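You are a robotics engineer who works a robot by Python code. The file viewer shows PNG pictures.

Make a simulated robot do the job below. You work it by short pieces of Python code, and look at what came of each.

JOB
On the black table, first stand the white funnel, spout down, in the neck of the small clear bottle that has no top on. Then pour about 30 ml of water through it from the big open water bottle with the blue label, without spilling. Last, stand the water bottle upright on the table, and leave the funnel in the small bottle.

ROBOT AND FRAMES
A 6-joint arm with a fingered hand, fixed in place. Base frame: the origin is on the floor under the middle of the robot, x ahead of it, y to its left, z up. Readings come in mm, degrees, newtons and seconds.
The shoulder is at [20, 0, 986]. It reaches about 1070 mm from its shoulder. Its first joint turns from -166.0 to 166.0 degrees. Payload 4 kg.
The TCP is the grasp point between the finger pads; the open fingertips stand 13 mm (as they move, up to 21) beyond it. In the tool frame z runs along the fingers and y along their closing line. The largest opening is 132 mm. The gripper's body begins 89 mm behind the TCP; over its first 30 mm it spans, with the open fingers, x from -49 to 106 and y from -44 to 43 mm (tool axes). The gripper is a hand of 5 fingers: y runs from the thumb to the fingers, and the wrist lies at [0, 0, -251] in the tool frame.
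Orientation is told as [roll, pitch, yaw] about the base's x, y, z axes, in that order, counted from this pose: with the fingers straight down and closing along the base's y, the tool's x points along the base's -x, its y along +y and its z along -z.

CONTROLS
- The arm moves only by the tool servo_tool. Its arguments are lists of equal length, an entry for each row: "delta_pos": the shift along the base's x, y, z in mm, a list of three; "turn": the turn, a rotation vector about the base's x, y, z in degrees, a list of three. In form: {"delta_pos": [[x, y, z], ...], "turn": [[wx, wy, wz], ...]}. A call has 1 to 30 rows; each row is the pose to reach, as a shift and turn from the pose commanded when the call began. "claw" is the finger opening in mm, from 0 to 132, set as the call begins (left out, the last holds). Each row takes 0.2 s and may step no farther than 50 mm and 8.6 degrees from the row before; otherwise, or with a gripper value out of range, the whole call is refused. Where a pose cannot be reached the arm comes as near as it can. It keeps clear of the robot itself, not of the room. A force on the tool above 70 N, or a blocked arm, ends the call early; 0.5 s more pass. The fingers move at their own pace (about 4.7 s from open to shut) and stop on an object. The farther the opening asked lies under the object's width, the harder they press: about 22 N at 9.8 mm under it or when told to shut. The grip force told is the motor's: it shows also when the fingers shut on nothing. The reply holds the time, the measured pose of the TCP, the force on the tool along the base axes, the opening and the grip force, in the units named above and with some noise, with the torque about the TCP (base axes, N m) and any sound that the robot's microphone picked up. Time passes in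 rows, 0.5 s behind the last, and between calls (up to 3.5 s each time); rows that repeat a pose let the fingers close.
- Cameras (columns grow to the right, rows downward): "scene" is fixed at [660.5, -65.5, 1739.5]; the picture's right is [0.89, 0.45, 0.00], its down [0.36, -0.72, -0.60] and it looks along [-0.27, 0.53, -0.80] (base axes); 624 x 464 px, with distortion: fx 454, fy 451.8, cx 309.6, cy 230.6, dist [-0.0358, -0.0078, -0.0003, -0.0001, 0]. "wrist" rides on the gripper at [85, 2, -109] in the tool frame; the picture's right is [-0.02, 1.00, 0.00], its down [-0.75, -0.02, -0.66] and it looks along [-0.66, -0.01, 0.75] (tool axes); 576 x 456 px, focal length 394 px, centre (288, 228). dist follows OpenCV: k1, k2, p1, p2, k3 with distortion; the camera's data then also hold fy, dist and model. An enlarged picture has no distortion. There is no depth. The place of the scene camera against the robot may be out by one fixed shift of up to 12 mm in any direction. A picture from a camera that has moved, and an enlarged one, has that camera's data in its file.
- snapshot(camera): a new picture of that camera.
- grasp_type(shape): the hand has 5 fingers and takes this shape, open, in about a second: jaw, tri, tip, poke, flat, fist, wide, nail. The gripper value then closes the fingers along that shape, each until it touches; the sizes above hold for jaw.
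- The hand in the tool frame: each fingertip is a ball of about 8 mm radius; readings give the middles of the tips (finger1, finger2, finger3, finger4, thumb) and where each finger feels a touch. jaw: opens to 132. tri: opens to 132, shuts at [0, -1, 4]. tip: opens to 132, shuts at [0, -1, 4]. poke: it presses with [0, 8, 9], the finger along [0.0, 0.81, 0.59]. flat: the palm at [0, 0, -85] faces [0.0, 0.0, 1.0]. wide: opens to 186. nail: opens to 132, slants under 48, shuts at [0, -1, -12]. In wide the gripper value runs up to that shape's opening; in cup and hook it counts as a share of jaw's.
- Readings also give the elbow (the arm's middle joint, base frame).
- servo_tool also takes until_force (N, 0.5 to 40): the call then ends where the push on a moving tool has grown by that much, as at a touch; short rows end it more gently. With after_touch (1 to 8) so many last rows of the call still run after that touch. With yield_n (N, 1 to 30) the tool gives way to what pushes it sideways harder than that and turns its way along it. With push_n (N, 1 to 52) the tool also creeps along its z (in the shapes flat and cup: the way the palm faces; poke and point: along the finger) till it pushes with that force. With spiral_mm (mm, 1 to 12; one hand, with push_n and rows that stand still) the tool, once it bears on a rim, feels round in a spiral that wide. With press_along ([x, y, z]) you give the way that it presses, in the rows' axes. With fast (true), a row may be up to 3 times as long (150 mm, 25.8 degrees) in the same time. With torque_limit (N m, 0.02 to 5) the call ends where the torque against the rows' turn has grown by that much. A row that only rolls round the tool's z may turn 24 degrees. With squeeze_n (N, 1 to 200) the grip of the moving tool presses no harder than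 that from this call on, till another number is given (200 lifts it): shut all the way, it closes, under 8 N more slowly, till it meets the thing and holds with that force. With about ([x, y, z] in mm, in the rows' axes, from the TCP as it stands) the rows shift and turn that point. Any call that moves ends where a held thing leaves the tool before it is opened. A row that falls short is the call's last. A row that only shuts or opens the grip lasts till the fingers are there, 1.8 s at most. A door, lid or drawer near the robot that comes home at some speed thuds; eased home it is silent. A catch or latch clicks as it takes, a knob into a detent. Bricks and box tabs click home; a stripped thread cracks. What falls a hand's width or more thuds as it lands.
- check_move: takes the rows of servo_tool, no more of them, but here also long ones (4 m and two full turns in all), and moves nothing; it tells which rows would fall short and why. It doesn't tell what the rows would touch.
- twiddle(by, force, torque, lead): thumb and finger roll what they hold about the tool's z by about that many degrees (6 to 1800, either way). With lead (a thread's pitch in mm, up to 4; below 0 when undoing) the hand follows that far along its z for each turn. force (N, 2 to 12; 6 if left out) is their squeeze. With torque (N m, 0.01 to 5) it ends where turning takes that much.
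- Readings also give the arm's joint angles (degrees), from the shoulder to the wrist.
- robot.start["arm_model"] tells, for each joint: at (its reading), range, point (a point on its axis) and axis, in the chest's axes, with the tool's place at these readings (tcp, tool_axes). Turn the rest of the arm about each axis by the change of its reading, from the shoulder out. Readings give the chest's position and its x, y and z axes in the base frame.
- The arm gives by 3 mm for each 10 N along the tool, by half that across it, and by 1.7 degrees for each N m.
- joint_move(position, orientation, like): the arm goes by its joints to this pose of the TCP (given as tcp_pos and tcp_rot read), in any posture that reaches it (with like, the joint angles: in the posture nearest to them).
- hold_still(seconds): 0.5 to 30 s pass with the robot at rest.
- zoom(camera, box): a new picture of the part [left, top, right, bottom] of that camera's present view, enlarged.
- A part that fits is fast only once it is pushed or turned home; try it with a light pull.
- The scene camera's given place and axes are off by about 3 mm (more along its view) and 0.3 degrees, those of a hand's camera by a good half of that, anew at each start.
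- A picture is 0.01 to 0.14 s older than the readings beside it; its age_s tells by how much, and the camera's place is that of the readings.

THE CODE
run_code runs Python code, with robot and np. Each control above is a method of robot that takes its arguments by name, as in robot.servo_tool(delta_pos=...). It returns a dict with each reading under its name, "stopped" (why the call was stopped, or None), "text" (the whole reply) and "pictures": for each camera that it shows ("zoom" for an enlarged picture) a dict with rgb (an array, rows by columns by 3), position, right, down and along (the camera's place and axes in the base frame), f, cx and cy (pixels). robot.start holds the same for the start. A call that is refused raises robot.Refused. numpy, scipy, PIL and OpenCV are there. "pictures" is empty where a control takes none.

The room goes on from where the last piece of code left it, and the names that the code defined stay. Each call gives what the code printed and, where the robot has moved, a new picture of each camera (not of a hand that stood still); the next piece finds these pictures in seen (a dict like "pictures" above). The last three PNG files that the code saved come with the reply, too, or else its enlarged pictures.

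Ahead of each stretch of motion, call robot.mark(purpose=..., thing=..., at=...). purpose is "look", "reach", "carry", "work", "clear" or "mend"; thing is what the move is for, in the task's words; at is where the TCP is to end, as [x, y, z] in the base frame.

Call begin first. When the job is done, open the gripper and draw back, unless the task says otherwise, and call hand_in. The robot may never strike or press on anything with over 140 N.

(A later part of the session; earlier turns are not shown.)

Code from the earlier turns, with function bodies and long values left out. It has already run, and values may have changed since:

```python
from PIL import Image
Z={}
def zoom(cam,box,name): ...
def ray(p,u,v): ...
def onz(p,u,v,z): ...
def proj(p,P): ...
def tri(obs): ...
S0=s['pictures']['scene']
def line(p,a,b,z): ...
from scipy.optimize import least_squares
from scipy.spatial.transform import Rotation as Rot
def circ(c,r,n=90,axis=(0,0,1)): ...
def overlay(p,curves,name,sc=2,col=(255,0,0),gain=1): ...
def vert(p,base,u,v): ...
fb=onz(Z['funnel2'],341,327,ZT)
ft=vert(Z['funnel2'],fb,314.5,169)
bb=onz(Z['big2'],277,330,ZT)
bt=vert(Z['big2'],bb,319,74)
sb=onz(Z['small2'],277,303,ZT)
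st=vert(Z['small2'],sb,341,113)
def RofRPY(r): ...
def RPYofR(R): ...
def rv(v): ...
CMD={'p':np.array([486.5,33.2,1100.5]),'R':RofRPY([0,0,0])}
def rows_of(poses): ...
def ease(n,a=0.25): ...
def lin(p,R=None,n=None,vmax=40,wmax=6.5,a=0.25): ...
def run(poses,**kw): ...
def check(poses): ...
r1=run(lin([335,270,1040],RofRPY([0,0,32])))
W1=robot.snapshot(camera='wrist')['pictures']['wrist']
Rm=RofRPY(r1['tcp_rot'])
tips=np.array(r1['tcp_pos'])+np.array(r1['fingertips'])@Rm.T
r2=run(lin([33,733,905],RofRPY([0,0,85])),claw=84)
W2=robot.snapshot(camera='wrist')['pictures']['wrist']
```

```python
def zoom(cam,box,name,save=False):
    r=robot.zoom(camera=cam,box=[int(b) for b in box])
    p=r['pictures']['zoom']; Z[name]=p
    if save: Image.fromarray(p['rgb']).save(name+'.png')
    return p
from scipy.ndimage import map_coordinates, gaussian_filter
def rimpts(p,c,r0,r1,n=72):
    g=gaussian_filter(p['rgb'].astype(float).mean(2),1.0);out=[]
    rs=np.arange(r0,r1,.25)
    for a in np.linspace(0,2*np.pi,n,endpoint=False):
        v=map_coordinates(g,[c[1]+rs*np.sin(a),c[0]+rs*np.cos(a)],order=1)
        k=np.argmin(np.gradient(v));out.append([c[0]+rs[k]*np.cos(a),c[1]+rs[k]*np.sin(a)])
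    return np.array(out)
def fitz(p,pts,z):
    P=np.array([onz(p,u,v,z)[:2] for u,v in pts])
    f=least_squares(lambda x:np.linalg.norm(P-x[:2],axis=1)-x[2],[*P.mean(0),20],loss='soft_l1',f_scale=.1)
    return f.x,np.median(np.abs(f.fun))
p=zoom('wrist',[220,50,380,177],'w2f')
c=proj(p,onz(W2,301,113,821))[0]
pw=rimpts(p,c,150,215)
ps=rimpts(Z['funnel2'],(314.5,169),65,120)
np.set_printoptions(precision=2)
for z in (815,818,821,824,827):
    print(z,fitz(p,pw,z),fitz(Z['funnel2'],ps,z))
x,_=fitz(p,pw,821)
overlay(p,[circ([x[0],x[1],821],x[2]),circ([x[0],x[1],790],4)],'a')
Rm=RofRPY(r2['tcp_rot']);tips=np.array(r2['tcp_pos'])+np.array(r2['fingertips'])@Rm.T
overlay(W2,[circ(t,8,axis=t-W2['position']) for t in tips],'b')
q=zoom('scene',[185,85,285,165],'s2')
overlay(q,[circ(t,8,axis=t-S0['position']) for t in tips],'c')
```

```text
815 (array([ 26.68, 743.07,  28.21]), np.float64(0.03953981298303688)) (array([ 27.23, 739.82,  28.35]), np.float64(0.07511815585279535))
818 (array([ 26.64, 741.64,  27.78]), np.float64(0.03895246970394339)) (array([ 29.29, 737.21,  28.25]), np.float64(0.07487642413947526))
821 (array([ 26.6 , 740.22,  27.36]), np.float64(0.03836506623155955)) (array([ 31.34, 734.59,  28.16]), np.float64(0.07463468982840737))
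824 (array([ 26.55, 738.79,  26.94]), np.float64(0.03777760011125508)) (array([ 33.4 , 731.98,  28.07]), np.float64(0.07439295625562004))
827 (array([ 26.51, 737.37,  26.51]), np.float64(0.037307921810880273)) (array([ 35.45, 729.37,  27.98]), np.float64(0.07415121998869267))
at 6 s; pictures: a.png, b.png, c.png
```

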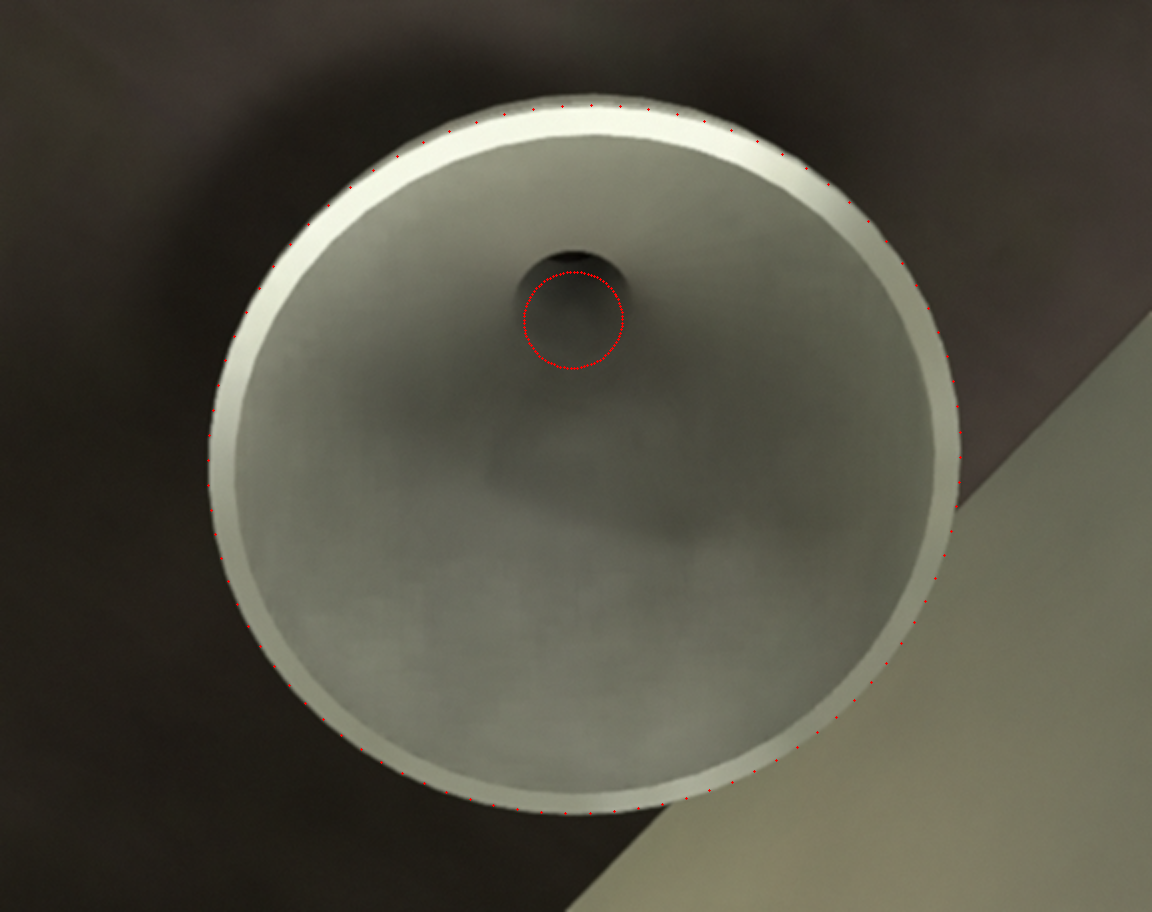

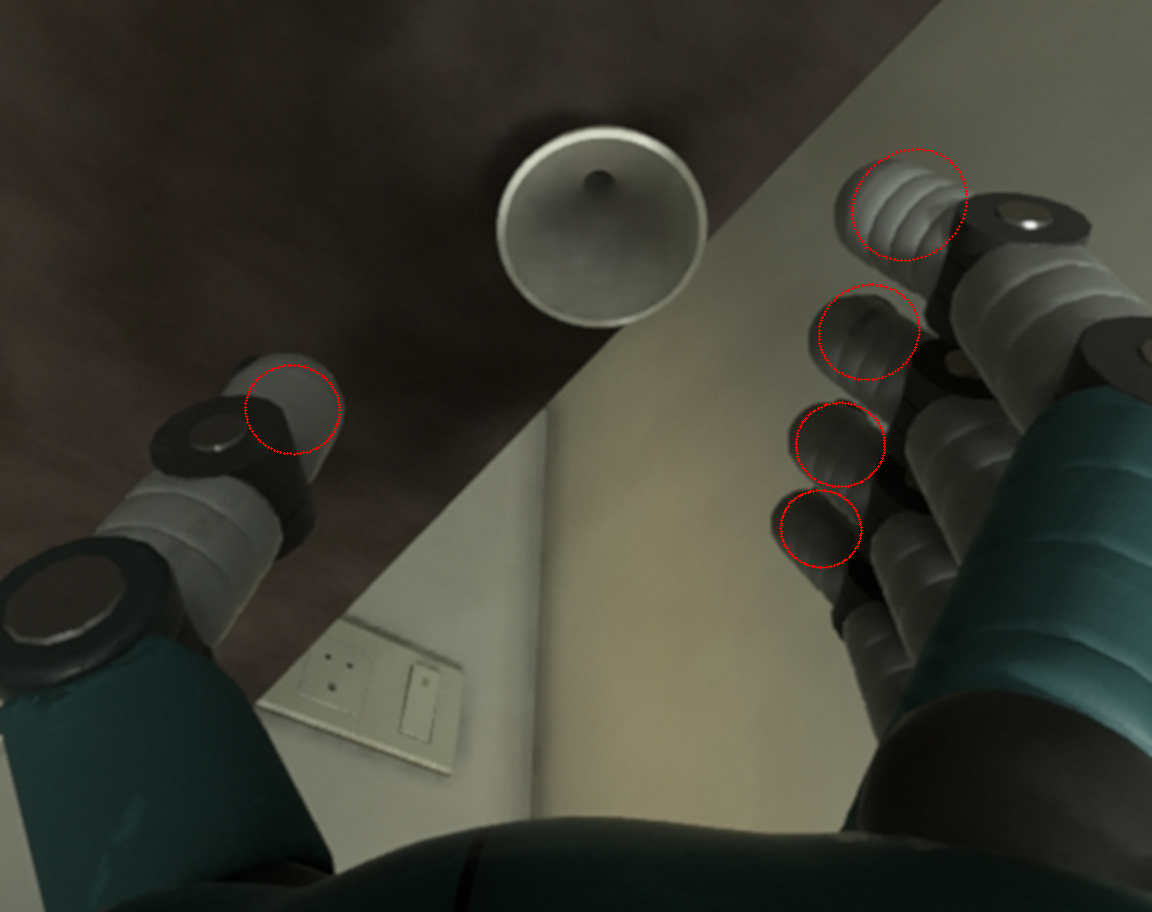

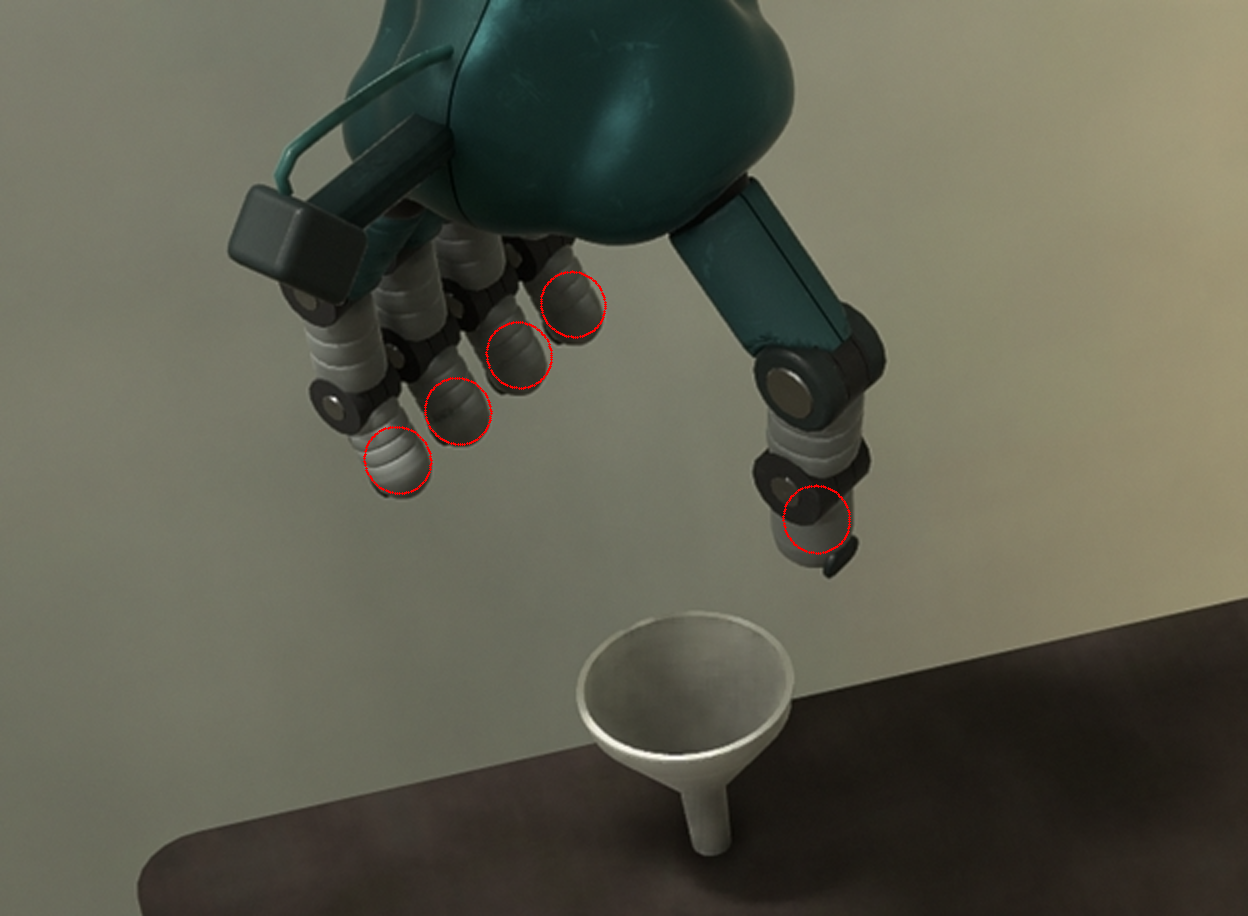

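```python
robot.mark(purpose="reach",thing="white funnel",at=[27,743,816])
p0=CMD['p'].copy();p1=np.array([27.7,743.0,816.0])
poses=[(np.r_[p0[:2]+(p1-p0)[:2]*min(1,t*1.7),p0[2]+(p1-p0)[2]*t],CMD['R']) for t in ease(7,.4)]
r3=run(poses,claw=76)
W3=robot.snapshot(camera='wrist')['pictures']['wrist']
p=zoom('wrist',[130,110,450,363],'w3f')
c=proj(p,[26.7,743,815])[0]
pw3=rimpts(p,c,90,175)
for z in (811,813,815,817,819):
    print(z,fitz(p,pw3,z),fitz(Z['w2f'],pw,z))
x,_=fitz(p,pw3,815)
overlay(p,[circ([x[0],x[1],815],x[2])],'a')
q=zoom('scene',[200,115,280,175],'s3',True)
```

```text
clock: 8.3
tcp_pos: [26.3, 742.6, 815.7]
tcp_rot: [0.2, 0.1, 84.8]
wrist_force: [0.3, -0.8, -0.4]
torque: [0.01, 0.01, -0.01]
grip_width: 75.9
grasp_force: 0.0
shape: jaw
fingertips: [[35.3, 45.9, 5.3], [11.7, 46.4, 4.5], [-11.5, 46.4, 4.7], [-35.3, 46.6, 4.7], [0.3, -48.6, 3.5]]
joint angles: [-89.3, 57.9, 0.0, 59.1, -0.5, 63.1, -85.1]
elbow: [24.8, 405.6, 1195.6]
joints allow a turn about the tool's z of: [250.0, -80.0]
chest position: [-0.8, -0.1, 986.6]
chest axes: [[1.0, 0.0, 0.0], [0.0, 1.0, 0.0], [0.0, 0.0, 1.0]]
CMD [ 27.7 743.  816. ] [ 0.  0. 85.]
811 (array([ 27.31, 745.12,  28.35]), np.float64(1.202688977272281)) (array([ 26.74, 744.97,  28.77]), np.float64(0.04032284747263404))
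813 (array([ 27.16, 743.63,  27.85]), np.float64(1.1818544458345546)) (array([ 26.71, 744.02,  28.49]), np.float64(0.03993134282431576))
815 (array([ 27.01, 742.15,  27.35]), np.float64(1.1610196904816839)) (array([ 26.68, 743.07,  28.21]), np.float64(0.03953981298303688))
817 (array([ 26.86, 740.67,  26.85]), np.float64(1.1401809243593277)) (array([ 26.66, 742.12,  27.92]), np.float64(0.039148257356739435))
819 (array([ 26.71, 739.19,  26.35]), np.float64(1.1193335392361679)) (array([ 26.63, 741.17,  27.64]), np.float64(0.038756675322442646))
at 8 s; pictures: scene, wrist, a.png, s3.png
```

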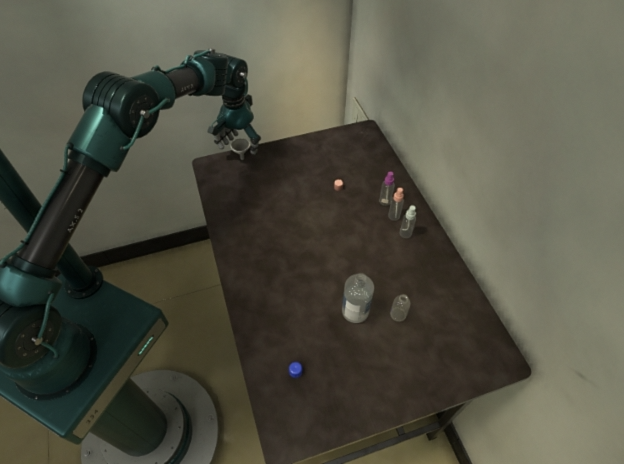

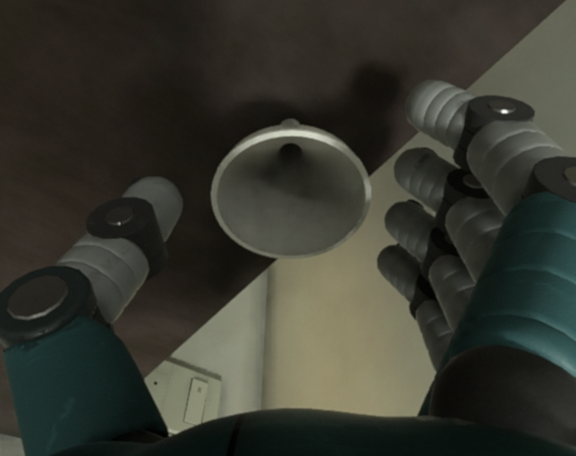

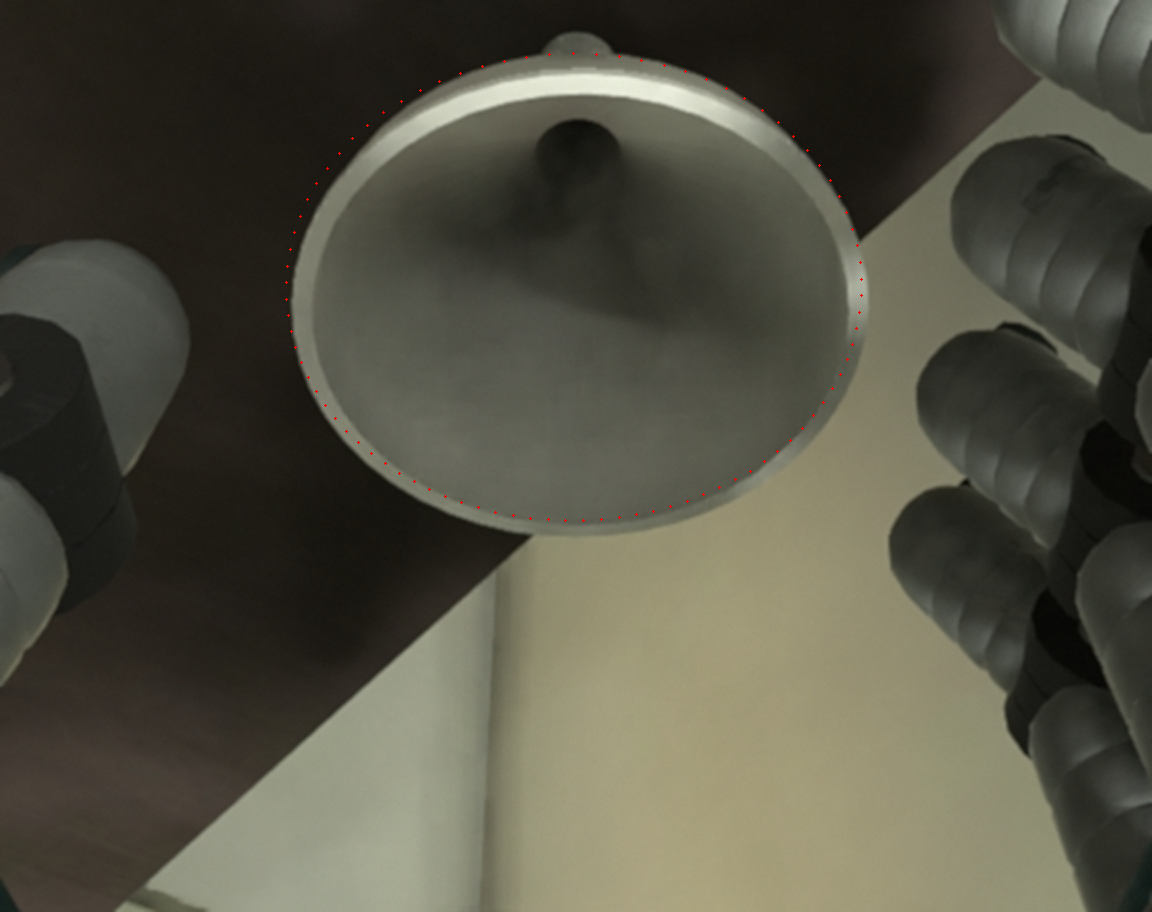

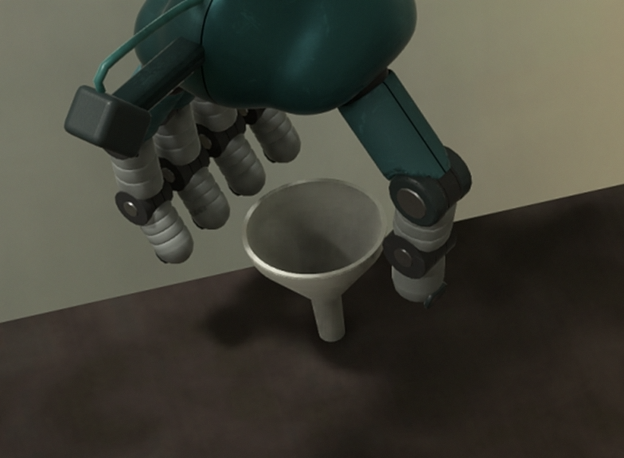

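```python
pts=np.array([(291,303),(869,297),(580,72),(580,535),(861,243),(532,533)])/2-.25
for z in (811,813,815,817):
    print(z,fitz(Z['w3f'],pts,z),fitz(Z['w2f'],pw,z))
Rm=RofRPY(r3['tcp_rot']);tips=np.array(r3['tcp_pos'])+np.array(r3['fingertips'])@Rm.T
x,_=fitz(Z['w3f'],pts,814)
overlay(Z['w3f'],[circ([x[0],x[1],814],x[2])]+[circ(t,8 if i<4 else 10,axis=t-W3['position']) for i,t in enumerate(tips)],'a')
```

```text
811 (array([ 26.87, 747.25,  28.76]), np.float64(0.058876451742966296)) (array([ 26.74, 744.97,  28.77]), np.float64(0.04032284747263404))
813 (array([ 26.73, 745.73,  28.25]), np.float64(0.0580721331705778)) (array([ 26.71, 744.02,  28.49]), np.float64(0.03993134282431576))
815 (array([ 26.58, 744.21,  27.74]), np.float64(0.0572571348816453)) (array([ 26.68, 743.07,  28.21]), np.float64(0.03953981298303688))
817 (array([ 26.44, 742.69,  27.24]), np.float64(0.05643148054872249)) (array([ 26.66, 742.12,  27.92]), np.float64(0.039148257356739435))
at 8 s; pictures: a.png
```

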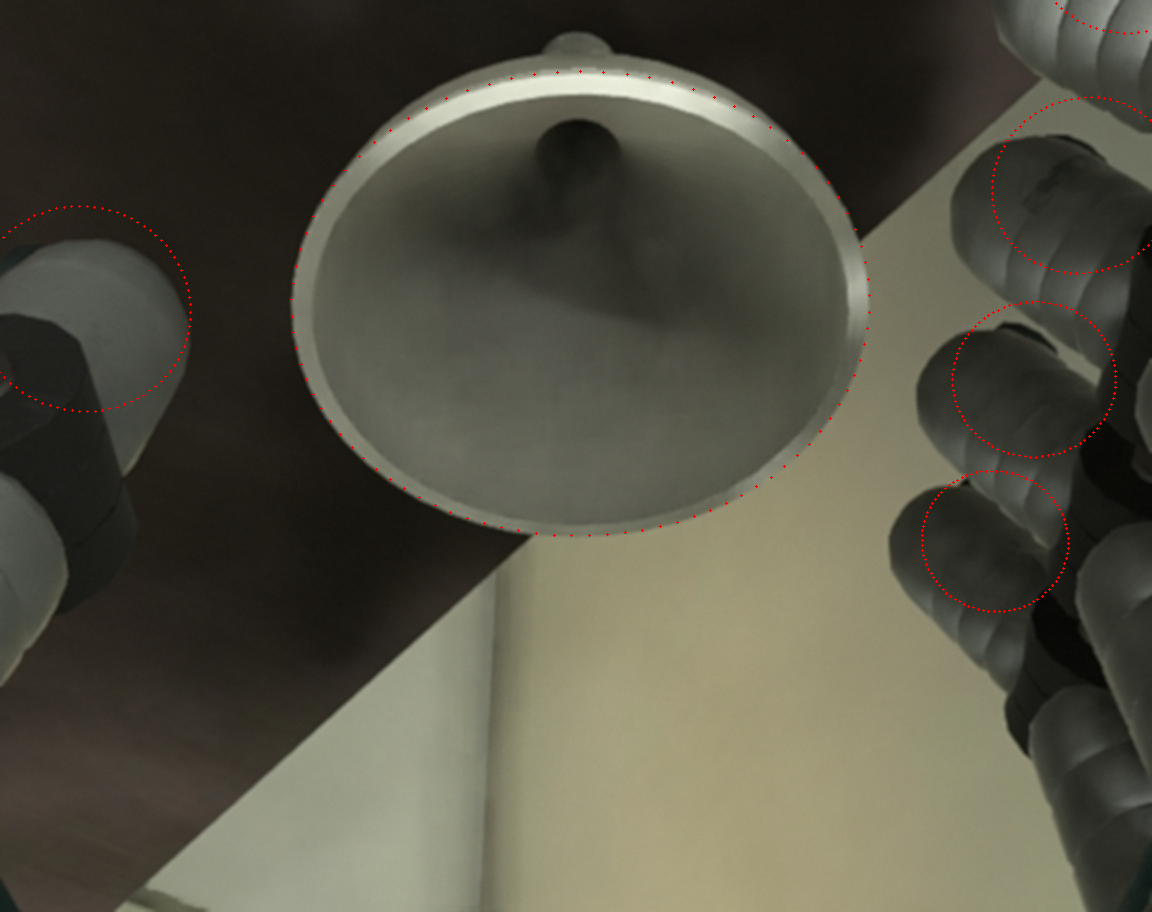

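```python
q=zoom('scene',[212,125,270,168],'s3b')
overlay(q,[circ(t,8 if i<4 else 10,axis=t-S0['position']) for i,t in enumerate(tips)]+[circ([26.3,742.6,814],28.3)],'a',gain=1.4)
```

```text
at 8 s; pictures: a.png
```

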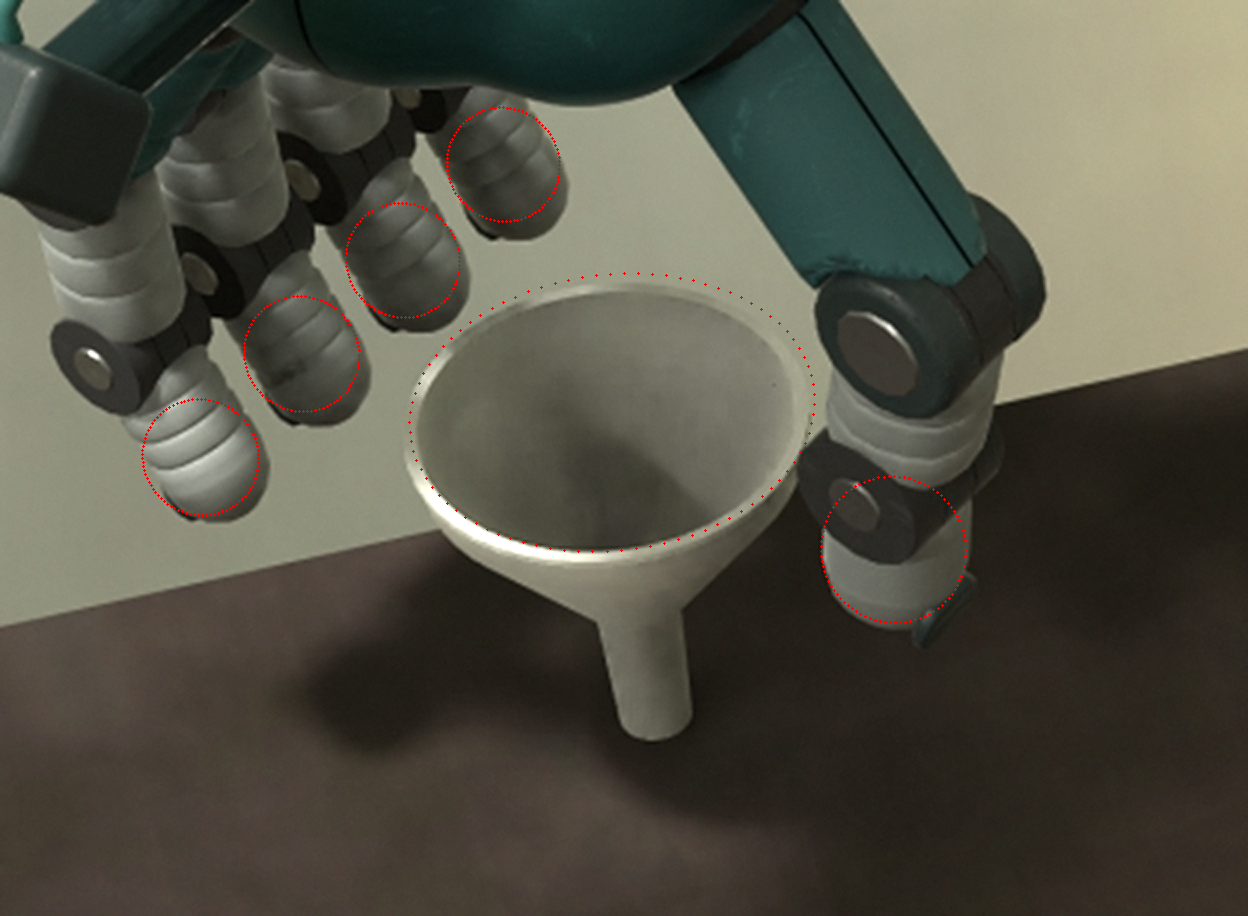

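```python
robot.mark(purpose="reach",thing="white funnel",at=[26,744,813])
poses=lin(CMD['p']+[-0.5,1,-2.5],n=2)
poses+= [poses[-1]]*5
r4=run(poses,claw=45,squeeze_n=5)
p=zoom('wrist',[130,90,450,343],'w4f',True)
q=zoom('scene',[200,115,280,175],'s4',True)
```

```text
clock: 9.8
tcp_pos: [27.4, 743.4, 813.9]
tcp_rot: [0.2, 0.1, 84.8]
wrist_force: [0.0, -0.9, -0.7]
mean force: [0.01, 0.18, 0.14]
torque: [-0.01, 0.01, 0.0]
grip_width: 49.9
grasp_force: 5.3
shape: jaw
fingertips: [[35.8, 30.4, 5.4], [11.9, 32.5, 4.8], [-12.3, 33.4, 4.5], [-35.1, 30.1, 4.8], [-0.5, -35.4, 2.8]]
touch: [-, [9.1, 26.2, 3.6], [-10.6, 25.6, 5.3], -, [-1.0, -27.4, 2.5]]
joint angles: [-89.3, 58.1, 0.0, 58.9, -0.5, 63.1, -85.1]
elbow: [25.5, 406.3, 1191.1]
joints allow a turn about the tool's z of: [250.0, -80.0]
chest position: [-0.8, -0.1, 986.6]
chest axes: [[1.0, 0.0, 0.0], [0.0, 1.0, 0.0], [0.0, 0.0, 1.0]]
CMD [ 27.2 744.  813.5] [ 0.  0. 85.]
at 10 s; pictures: scene, wrist, w4f.png, s4.png
```

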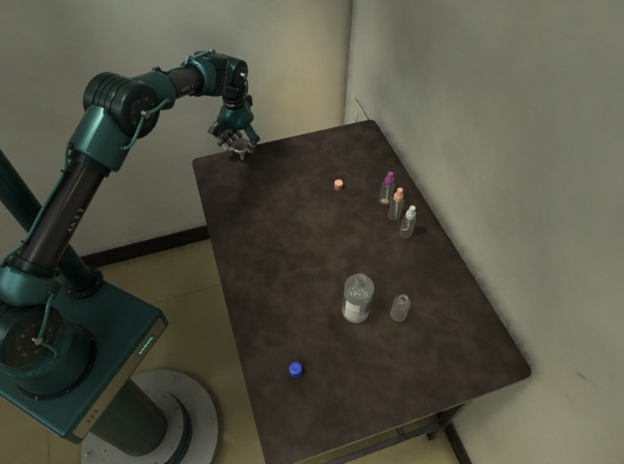

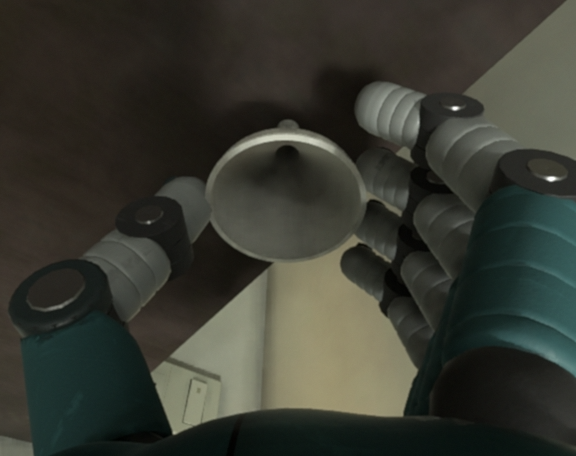

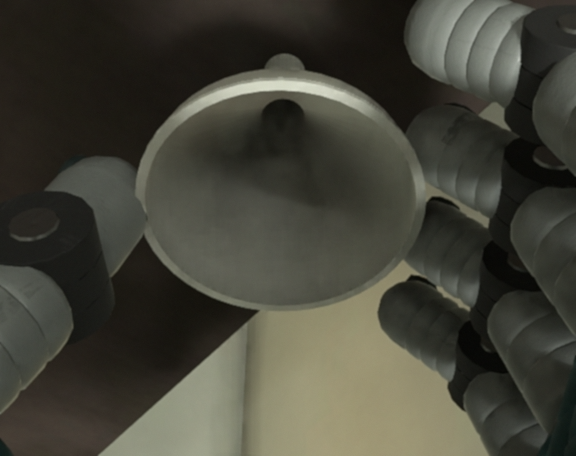

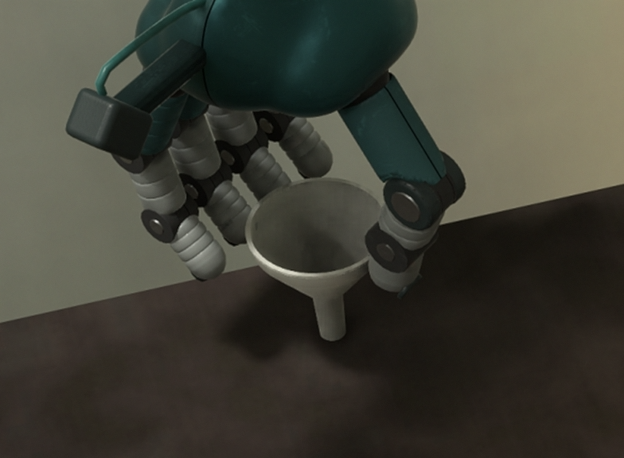

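```python
from math import comb
def bez(ctrl,R=None,n=None,vmax=42,a=.25,rspan=(0,1)):
    C=np.array([CMD['p']]+[np.array(c,float) for c in ctrl]);k=len(C)-1
    t=np.linspace(0,1,1000)
    P=sum(comb(k,i)*np.outer(t**i*(1-t)**(k-i),C[i]) for i in range(k+1))
    L=np.r_[0,np.cumsum(np.linalg.norm(np.diff(P,axis=0),axis=1))]
    R=CMD['R'] if R is None else R
    w=Rot.from_matrix(R@CMD['R'].T).as_rotvec(degrees=True)
    if n is None:
        n=3
        while np.diff(np.r_[0,ease(n,a)]).max()*L[-1]>vmax:n+=1
    out=[]
    for e in ease(n,a):
        u=np.clip((e-rspan[0])/(rspan[1]-rspan[0]),0,1)
        if rspan!=(0,1): u=.5*u+.5*u*u*(3-2*u)
        out.append((np.array([np.interp(e*L[-1],L,P[:,i]) for i in range(3)]),rv(w*u)@CMD['R']))
    return out
poses=bez([[27.2,744,1040],[633,456,1090],[633,456,930]],RofRPY([0,0,36]),vmax=42,a=.3,rspan=(.05,.9))
print(len(poses))
robot.mark(purpose="carry",thing="white funnel",at=[633,456,875])
r5=run(poses)
p=zoom('wrist',[170,20,410,210],'w5',True)
q=zoom('scene',[360,255,460,328],'s5',True)
```

```text
25
clock: 11.7
tcp_pos: [125.2, 697.1, 953.1]
tcp_rot: [0.3, -0.1, 76.9]
wrist_force: [1.1, 0.5, 0.2]
torque: [0.0, 0.02, 0.02]
grip_width: 45.3
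grasp_force: 0.0
shape: jaw
fingertips: [[35.8, 30.4, 5.4], [12.3, 30.0, 5.6], [-12.0, 29.3, 5.4], [-35.1, 30.1, 4.8], [0.0, -32.7, 2.9]]
joint angles: [-81.2, 45.3, 0.0, 62.9, -0.8, 71.7, -84.8]
elbow: [74.2, 346.3, 1279.0]
joints allow a turn about the tool's z of: [250.0, -80.0]
chest position: [-0.9, -0.1, 986.6]
chest axes: [[1.0, 0.0001, 0.0], [-0.0001, 1.0, 0.0], [0.0, 0.0, 1.0]]
stopped in row 8: the held thing left the tool; the commanded pose is now the measured one
CMD [125.2 697.1 953.1] [ 0.3 -0.1 76.9]
at 13 s; pictures: scene, wrist, w5.png, s5.png
```

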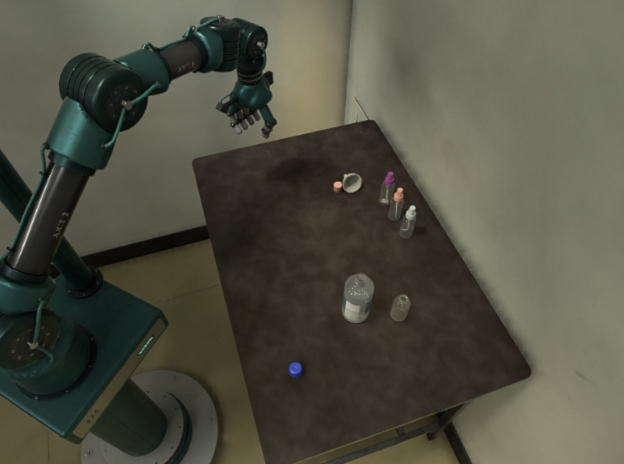

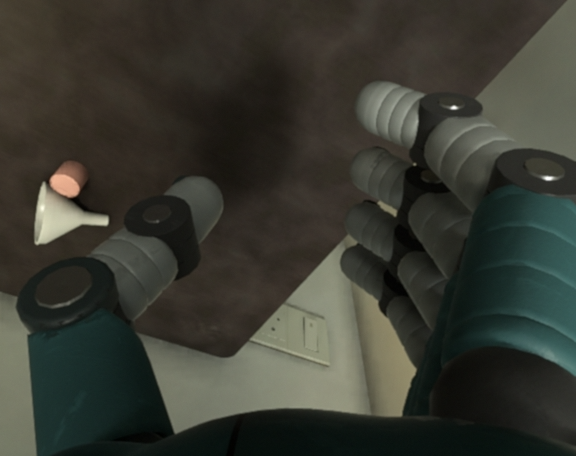

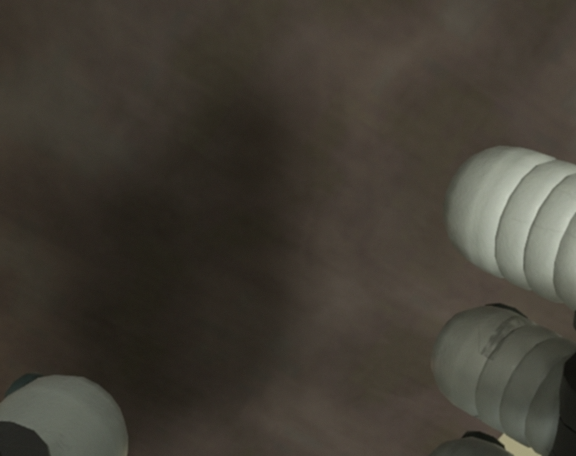

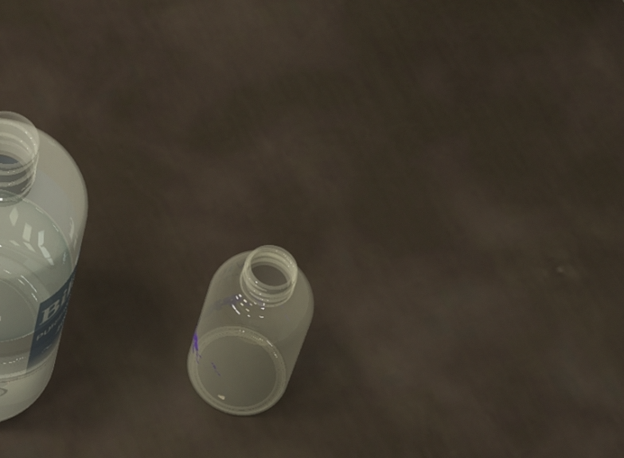

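```python
p=zoom('wrist',[10,150,140,253],'w6',True)
q=zoom('scene',[320,162,376,203],'s6',True)
q=zoom('scene',[320,160,440,250],'others6',True)
```

```text
at 13 s; pictures: w6.png, s6.png, others6.png
```

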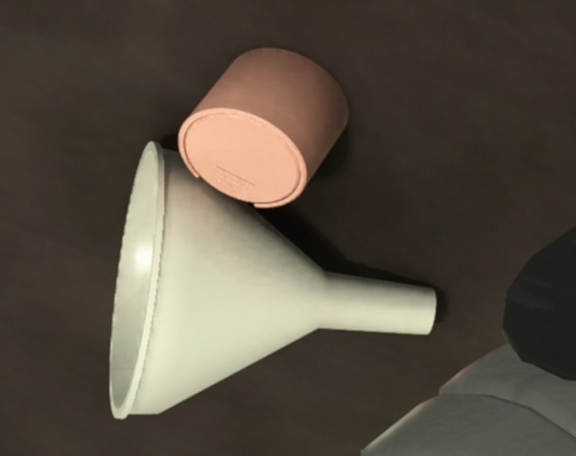

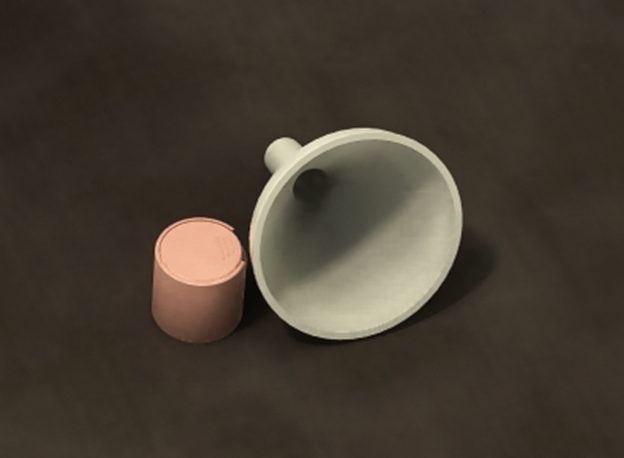

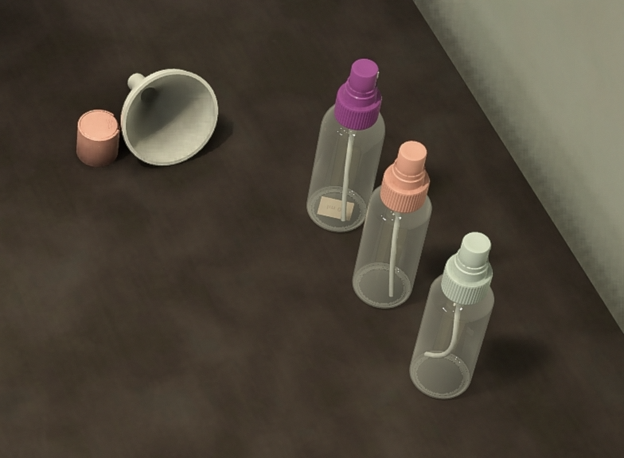

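```python
w6,s6=Z['w6'],Z['s6']
print('captop',tri([(w6,242,157),(s6,199,251)]))
print('tip',tri([(w6,433,311),(s6,283,157)]))
rimw=np.array([(152,141),(119,418),(110,400),(114,300),(127,210),(158,200),(152,290),(138,370)])
rims=np.array([(462,218),(340,339),(251,250),(375,131),(300,159),(434,287),(275,312),(440,157)])
def dist_to(p,curve,pts):
    q=proj(p,curve);a=q[:-1];b=q[1:];out=[]
    for x in pts:
        t=np.clip(((x-a)*(b-a)).sum(1)/((b-a)**2).sum(1),0,1);out.append(np.linalg.norm(a+t[:,None]*(b-a)-x,axis=1).min())
    return np.array(out)
def axv(az,el):
    az,el=np.radians([az,el]);return np.array([np.cos(el)*np.cos(az),np.cos(el)*np.sin(az),np.sin(el)])
c0,_=tri([(w6,135,279),(s6,357,235)]);print(c0,_)
def res(x):
    a=axv(x[3],x[4])
    return np.r_[dist_to(w6,circ(x[:3],28.3,200,a),rimw),dist_to(s6,circ(x[:3]+x[5:8],28.3,200,a),rims),x[5:8]*.3]
f=least_squares(res,[*c0,-8,22,0,0,0]);print(f.x,f.fun)
FC=f.x[:3];FA=axv(*f.x[3:5]);off=f.x[5:8]
prof=[(0,28.3),(1.3,28.3),(1.3,27),(8.5,25.5),(35,5.8),(56.5,5)]
overlay(w6,[circ(FC-FA*d,r,60,FA) for d,r in prof],'a')
overlay(s6,[circ(FC+off-FA*d,r,60,FA) for d,r in prof],'b')
print('lowest',circ(FC,28.3,90,FA)[:,2].min(),circ(FC-56.5*FA,5,90,FA)[:,2].min())
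```

```text
captop (array([340.07, 755.49, 779.67]), [np.float64(1.168308034265235), np.float64(1.1683080342651322)])
tip (array([339.7 , 812.32, 760.92]), [np.float64(1.288662105740831), np.float64(1.2886621057406413)])
[375.51 774.24 784.57] [np.float64(0.9936985385679522), np.float64(0.9936985385680475)]
[361.05 766.31 800.44 -37.42  16.02  22.86 -17.42  11.64] [ 2.19  3.11  0.69  2.21  1.45  2.73  4.81  3.25  6.18  3.59  6.96  1.29
  8.55  8.3   1.65  1.48  6.86 -5.23  3.49]
lowest 773.2454693682859 780.0368810612201
at 13 s; pictures: a.png, b.png
```

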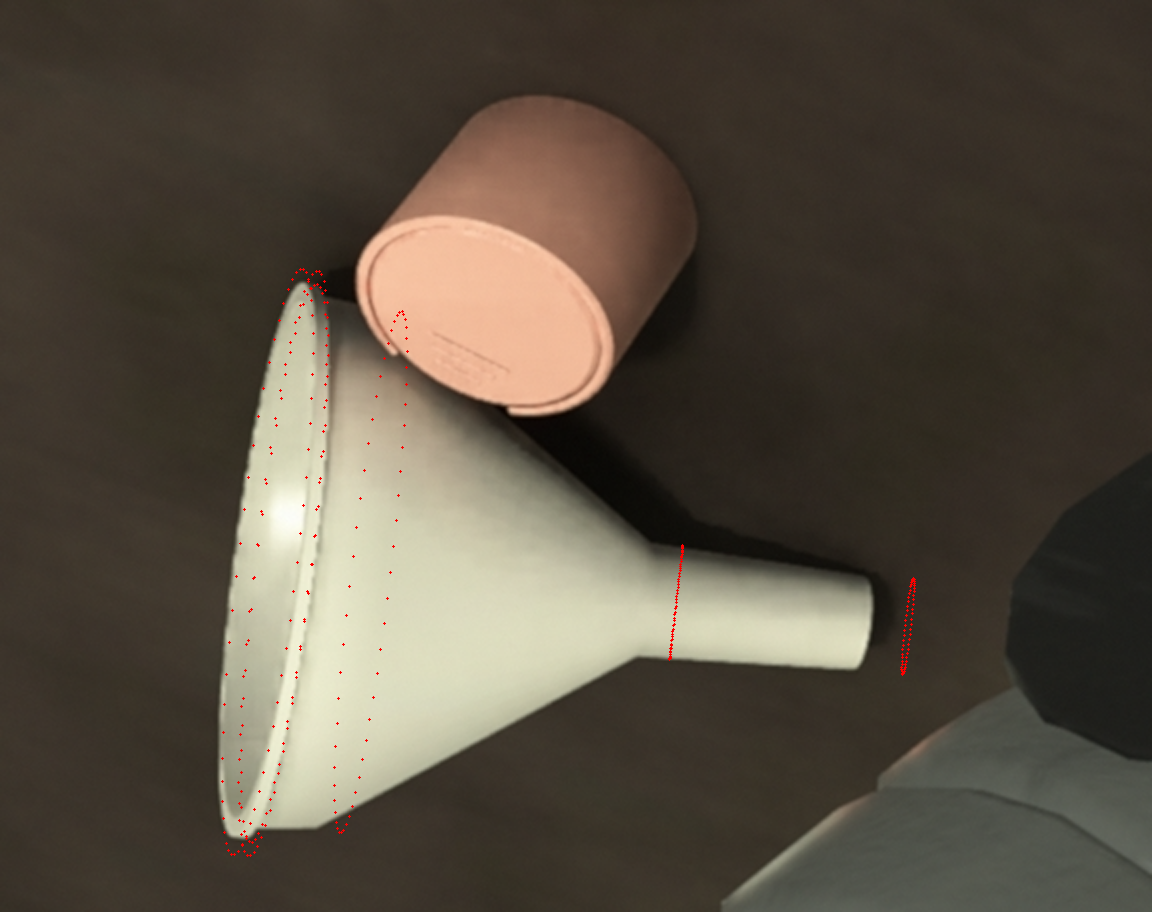

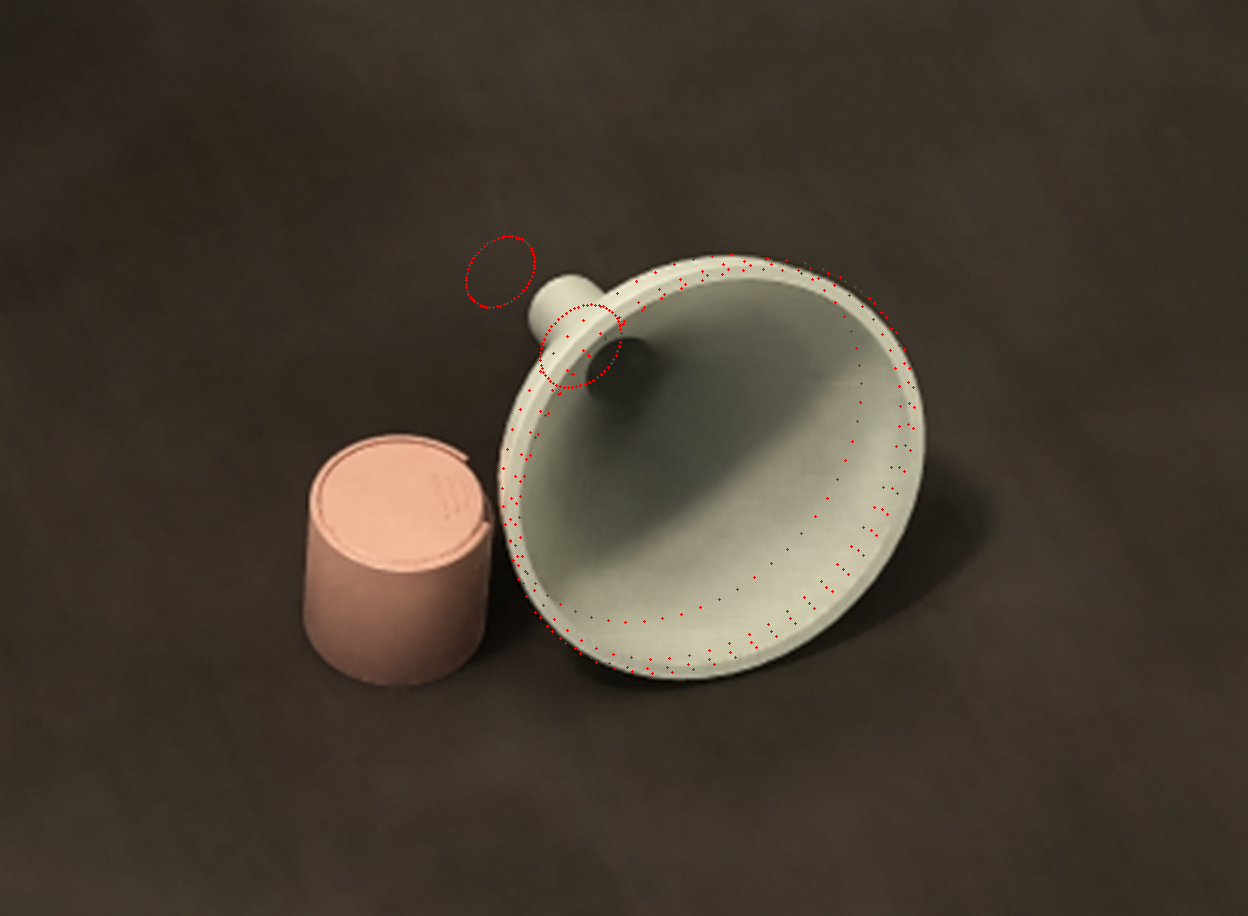

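```python
f=least_squares(res,[*c0,-47,23,0,0,0]);print(f.x,f.fun)
FC=f.x[:3];FA=axv(*f.x[3:5]);off=f.x[5:8]
prof=[(0,28.3),(1.3,28.3),(1.3,27.3),(7.5,26.3),(35,5.8),(56.5,5)]
overlay(w6,[circ(FC-FA*d,r,60,FA) for d,r in prof],'a')
overlay(s6,[circ(FC+off-FA*d,r,60,FA) for d,r in prof],'b')
print('lowest',circ(FC,28.3,90,FA)[:,2].min(),circ(FC-56.5*FA,5,90,FA)[:,2].min())
for b_,t_ in [((336,208),(365,70)),((382,285),(413,152)),((440,374),(477,244))]:
    B=onz(Z['others'],*b_,759);print(B,vert(Z['others'],B,*t_))
q=zoom('scene',[195,65,305,146],'hand6',True)
```

```text
[374.59 774.09 786.71 -46.13  23.66   1.72  -3.3    0.21] [ 0.    0.34  0.6   0.22  0.08  0.87  0.72  0.68  1.13  1.16  1.15  0.09
  1.15  2.11  0.59  1.85  0.52 -0.99  0.06]
lowest 760.7993737628152 759.4592826056981
[478.22 774.36 759.  ] [478.52 774.43 869.84]
[520.39 734.03 759.  ] [519.91 733.95 867.34]
[568.81 691.05 759.  ] [568.64 691.03 867.15]
at 13 s; pictures: a.png, b.png, hand6.png
```

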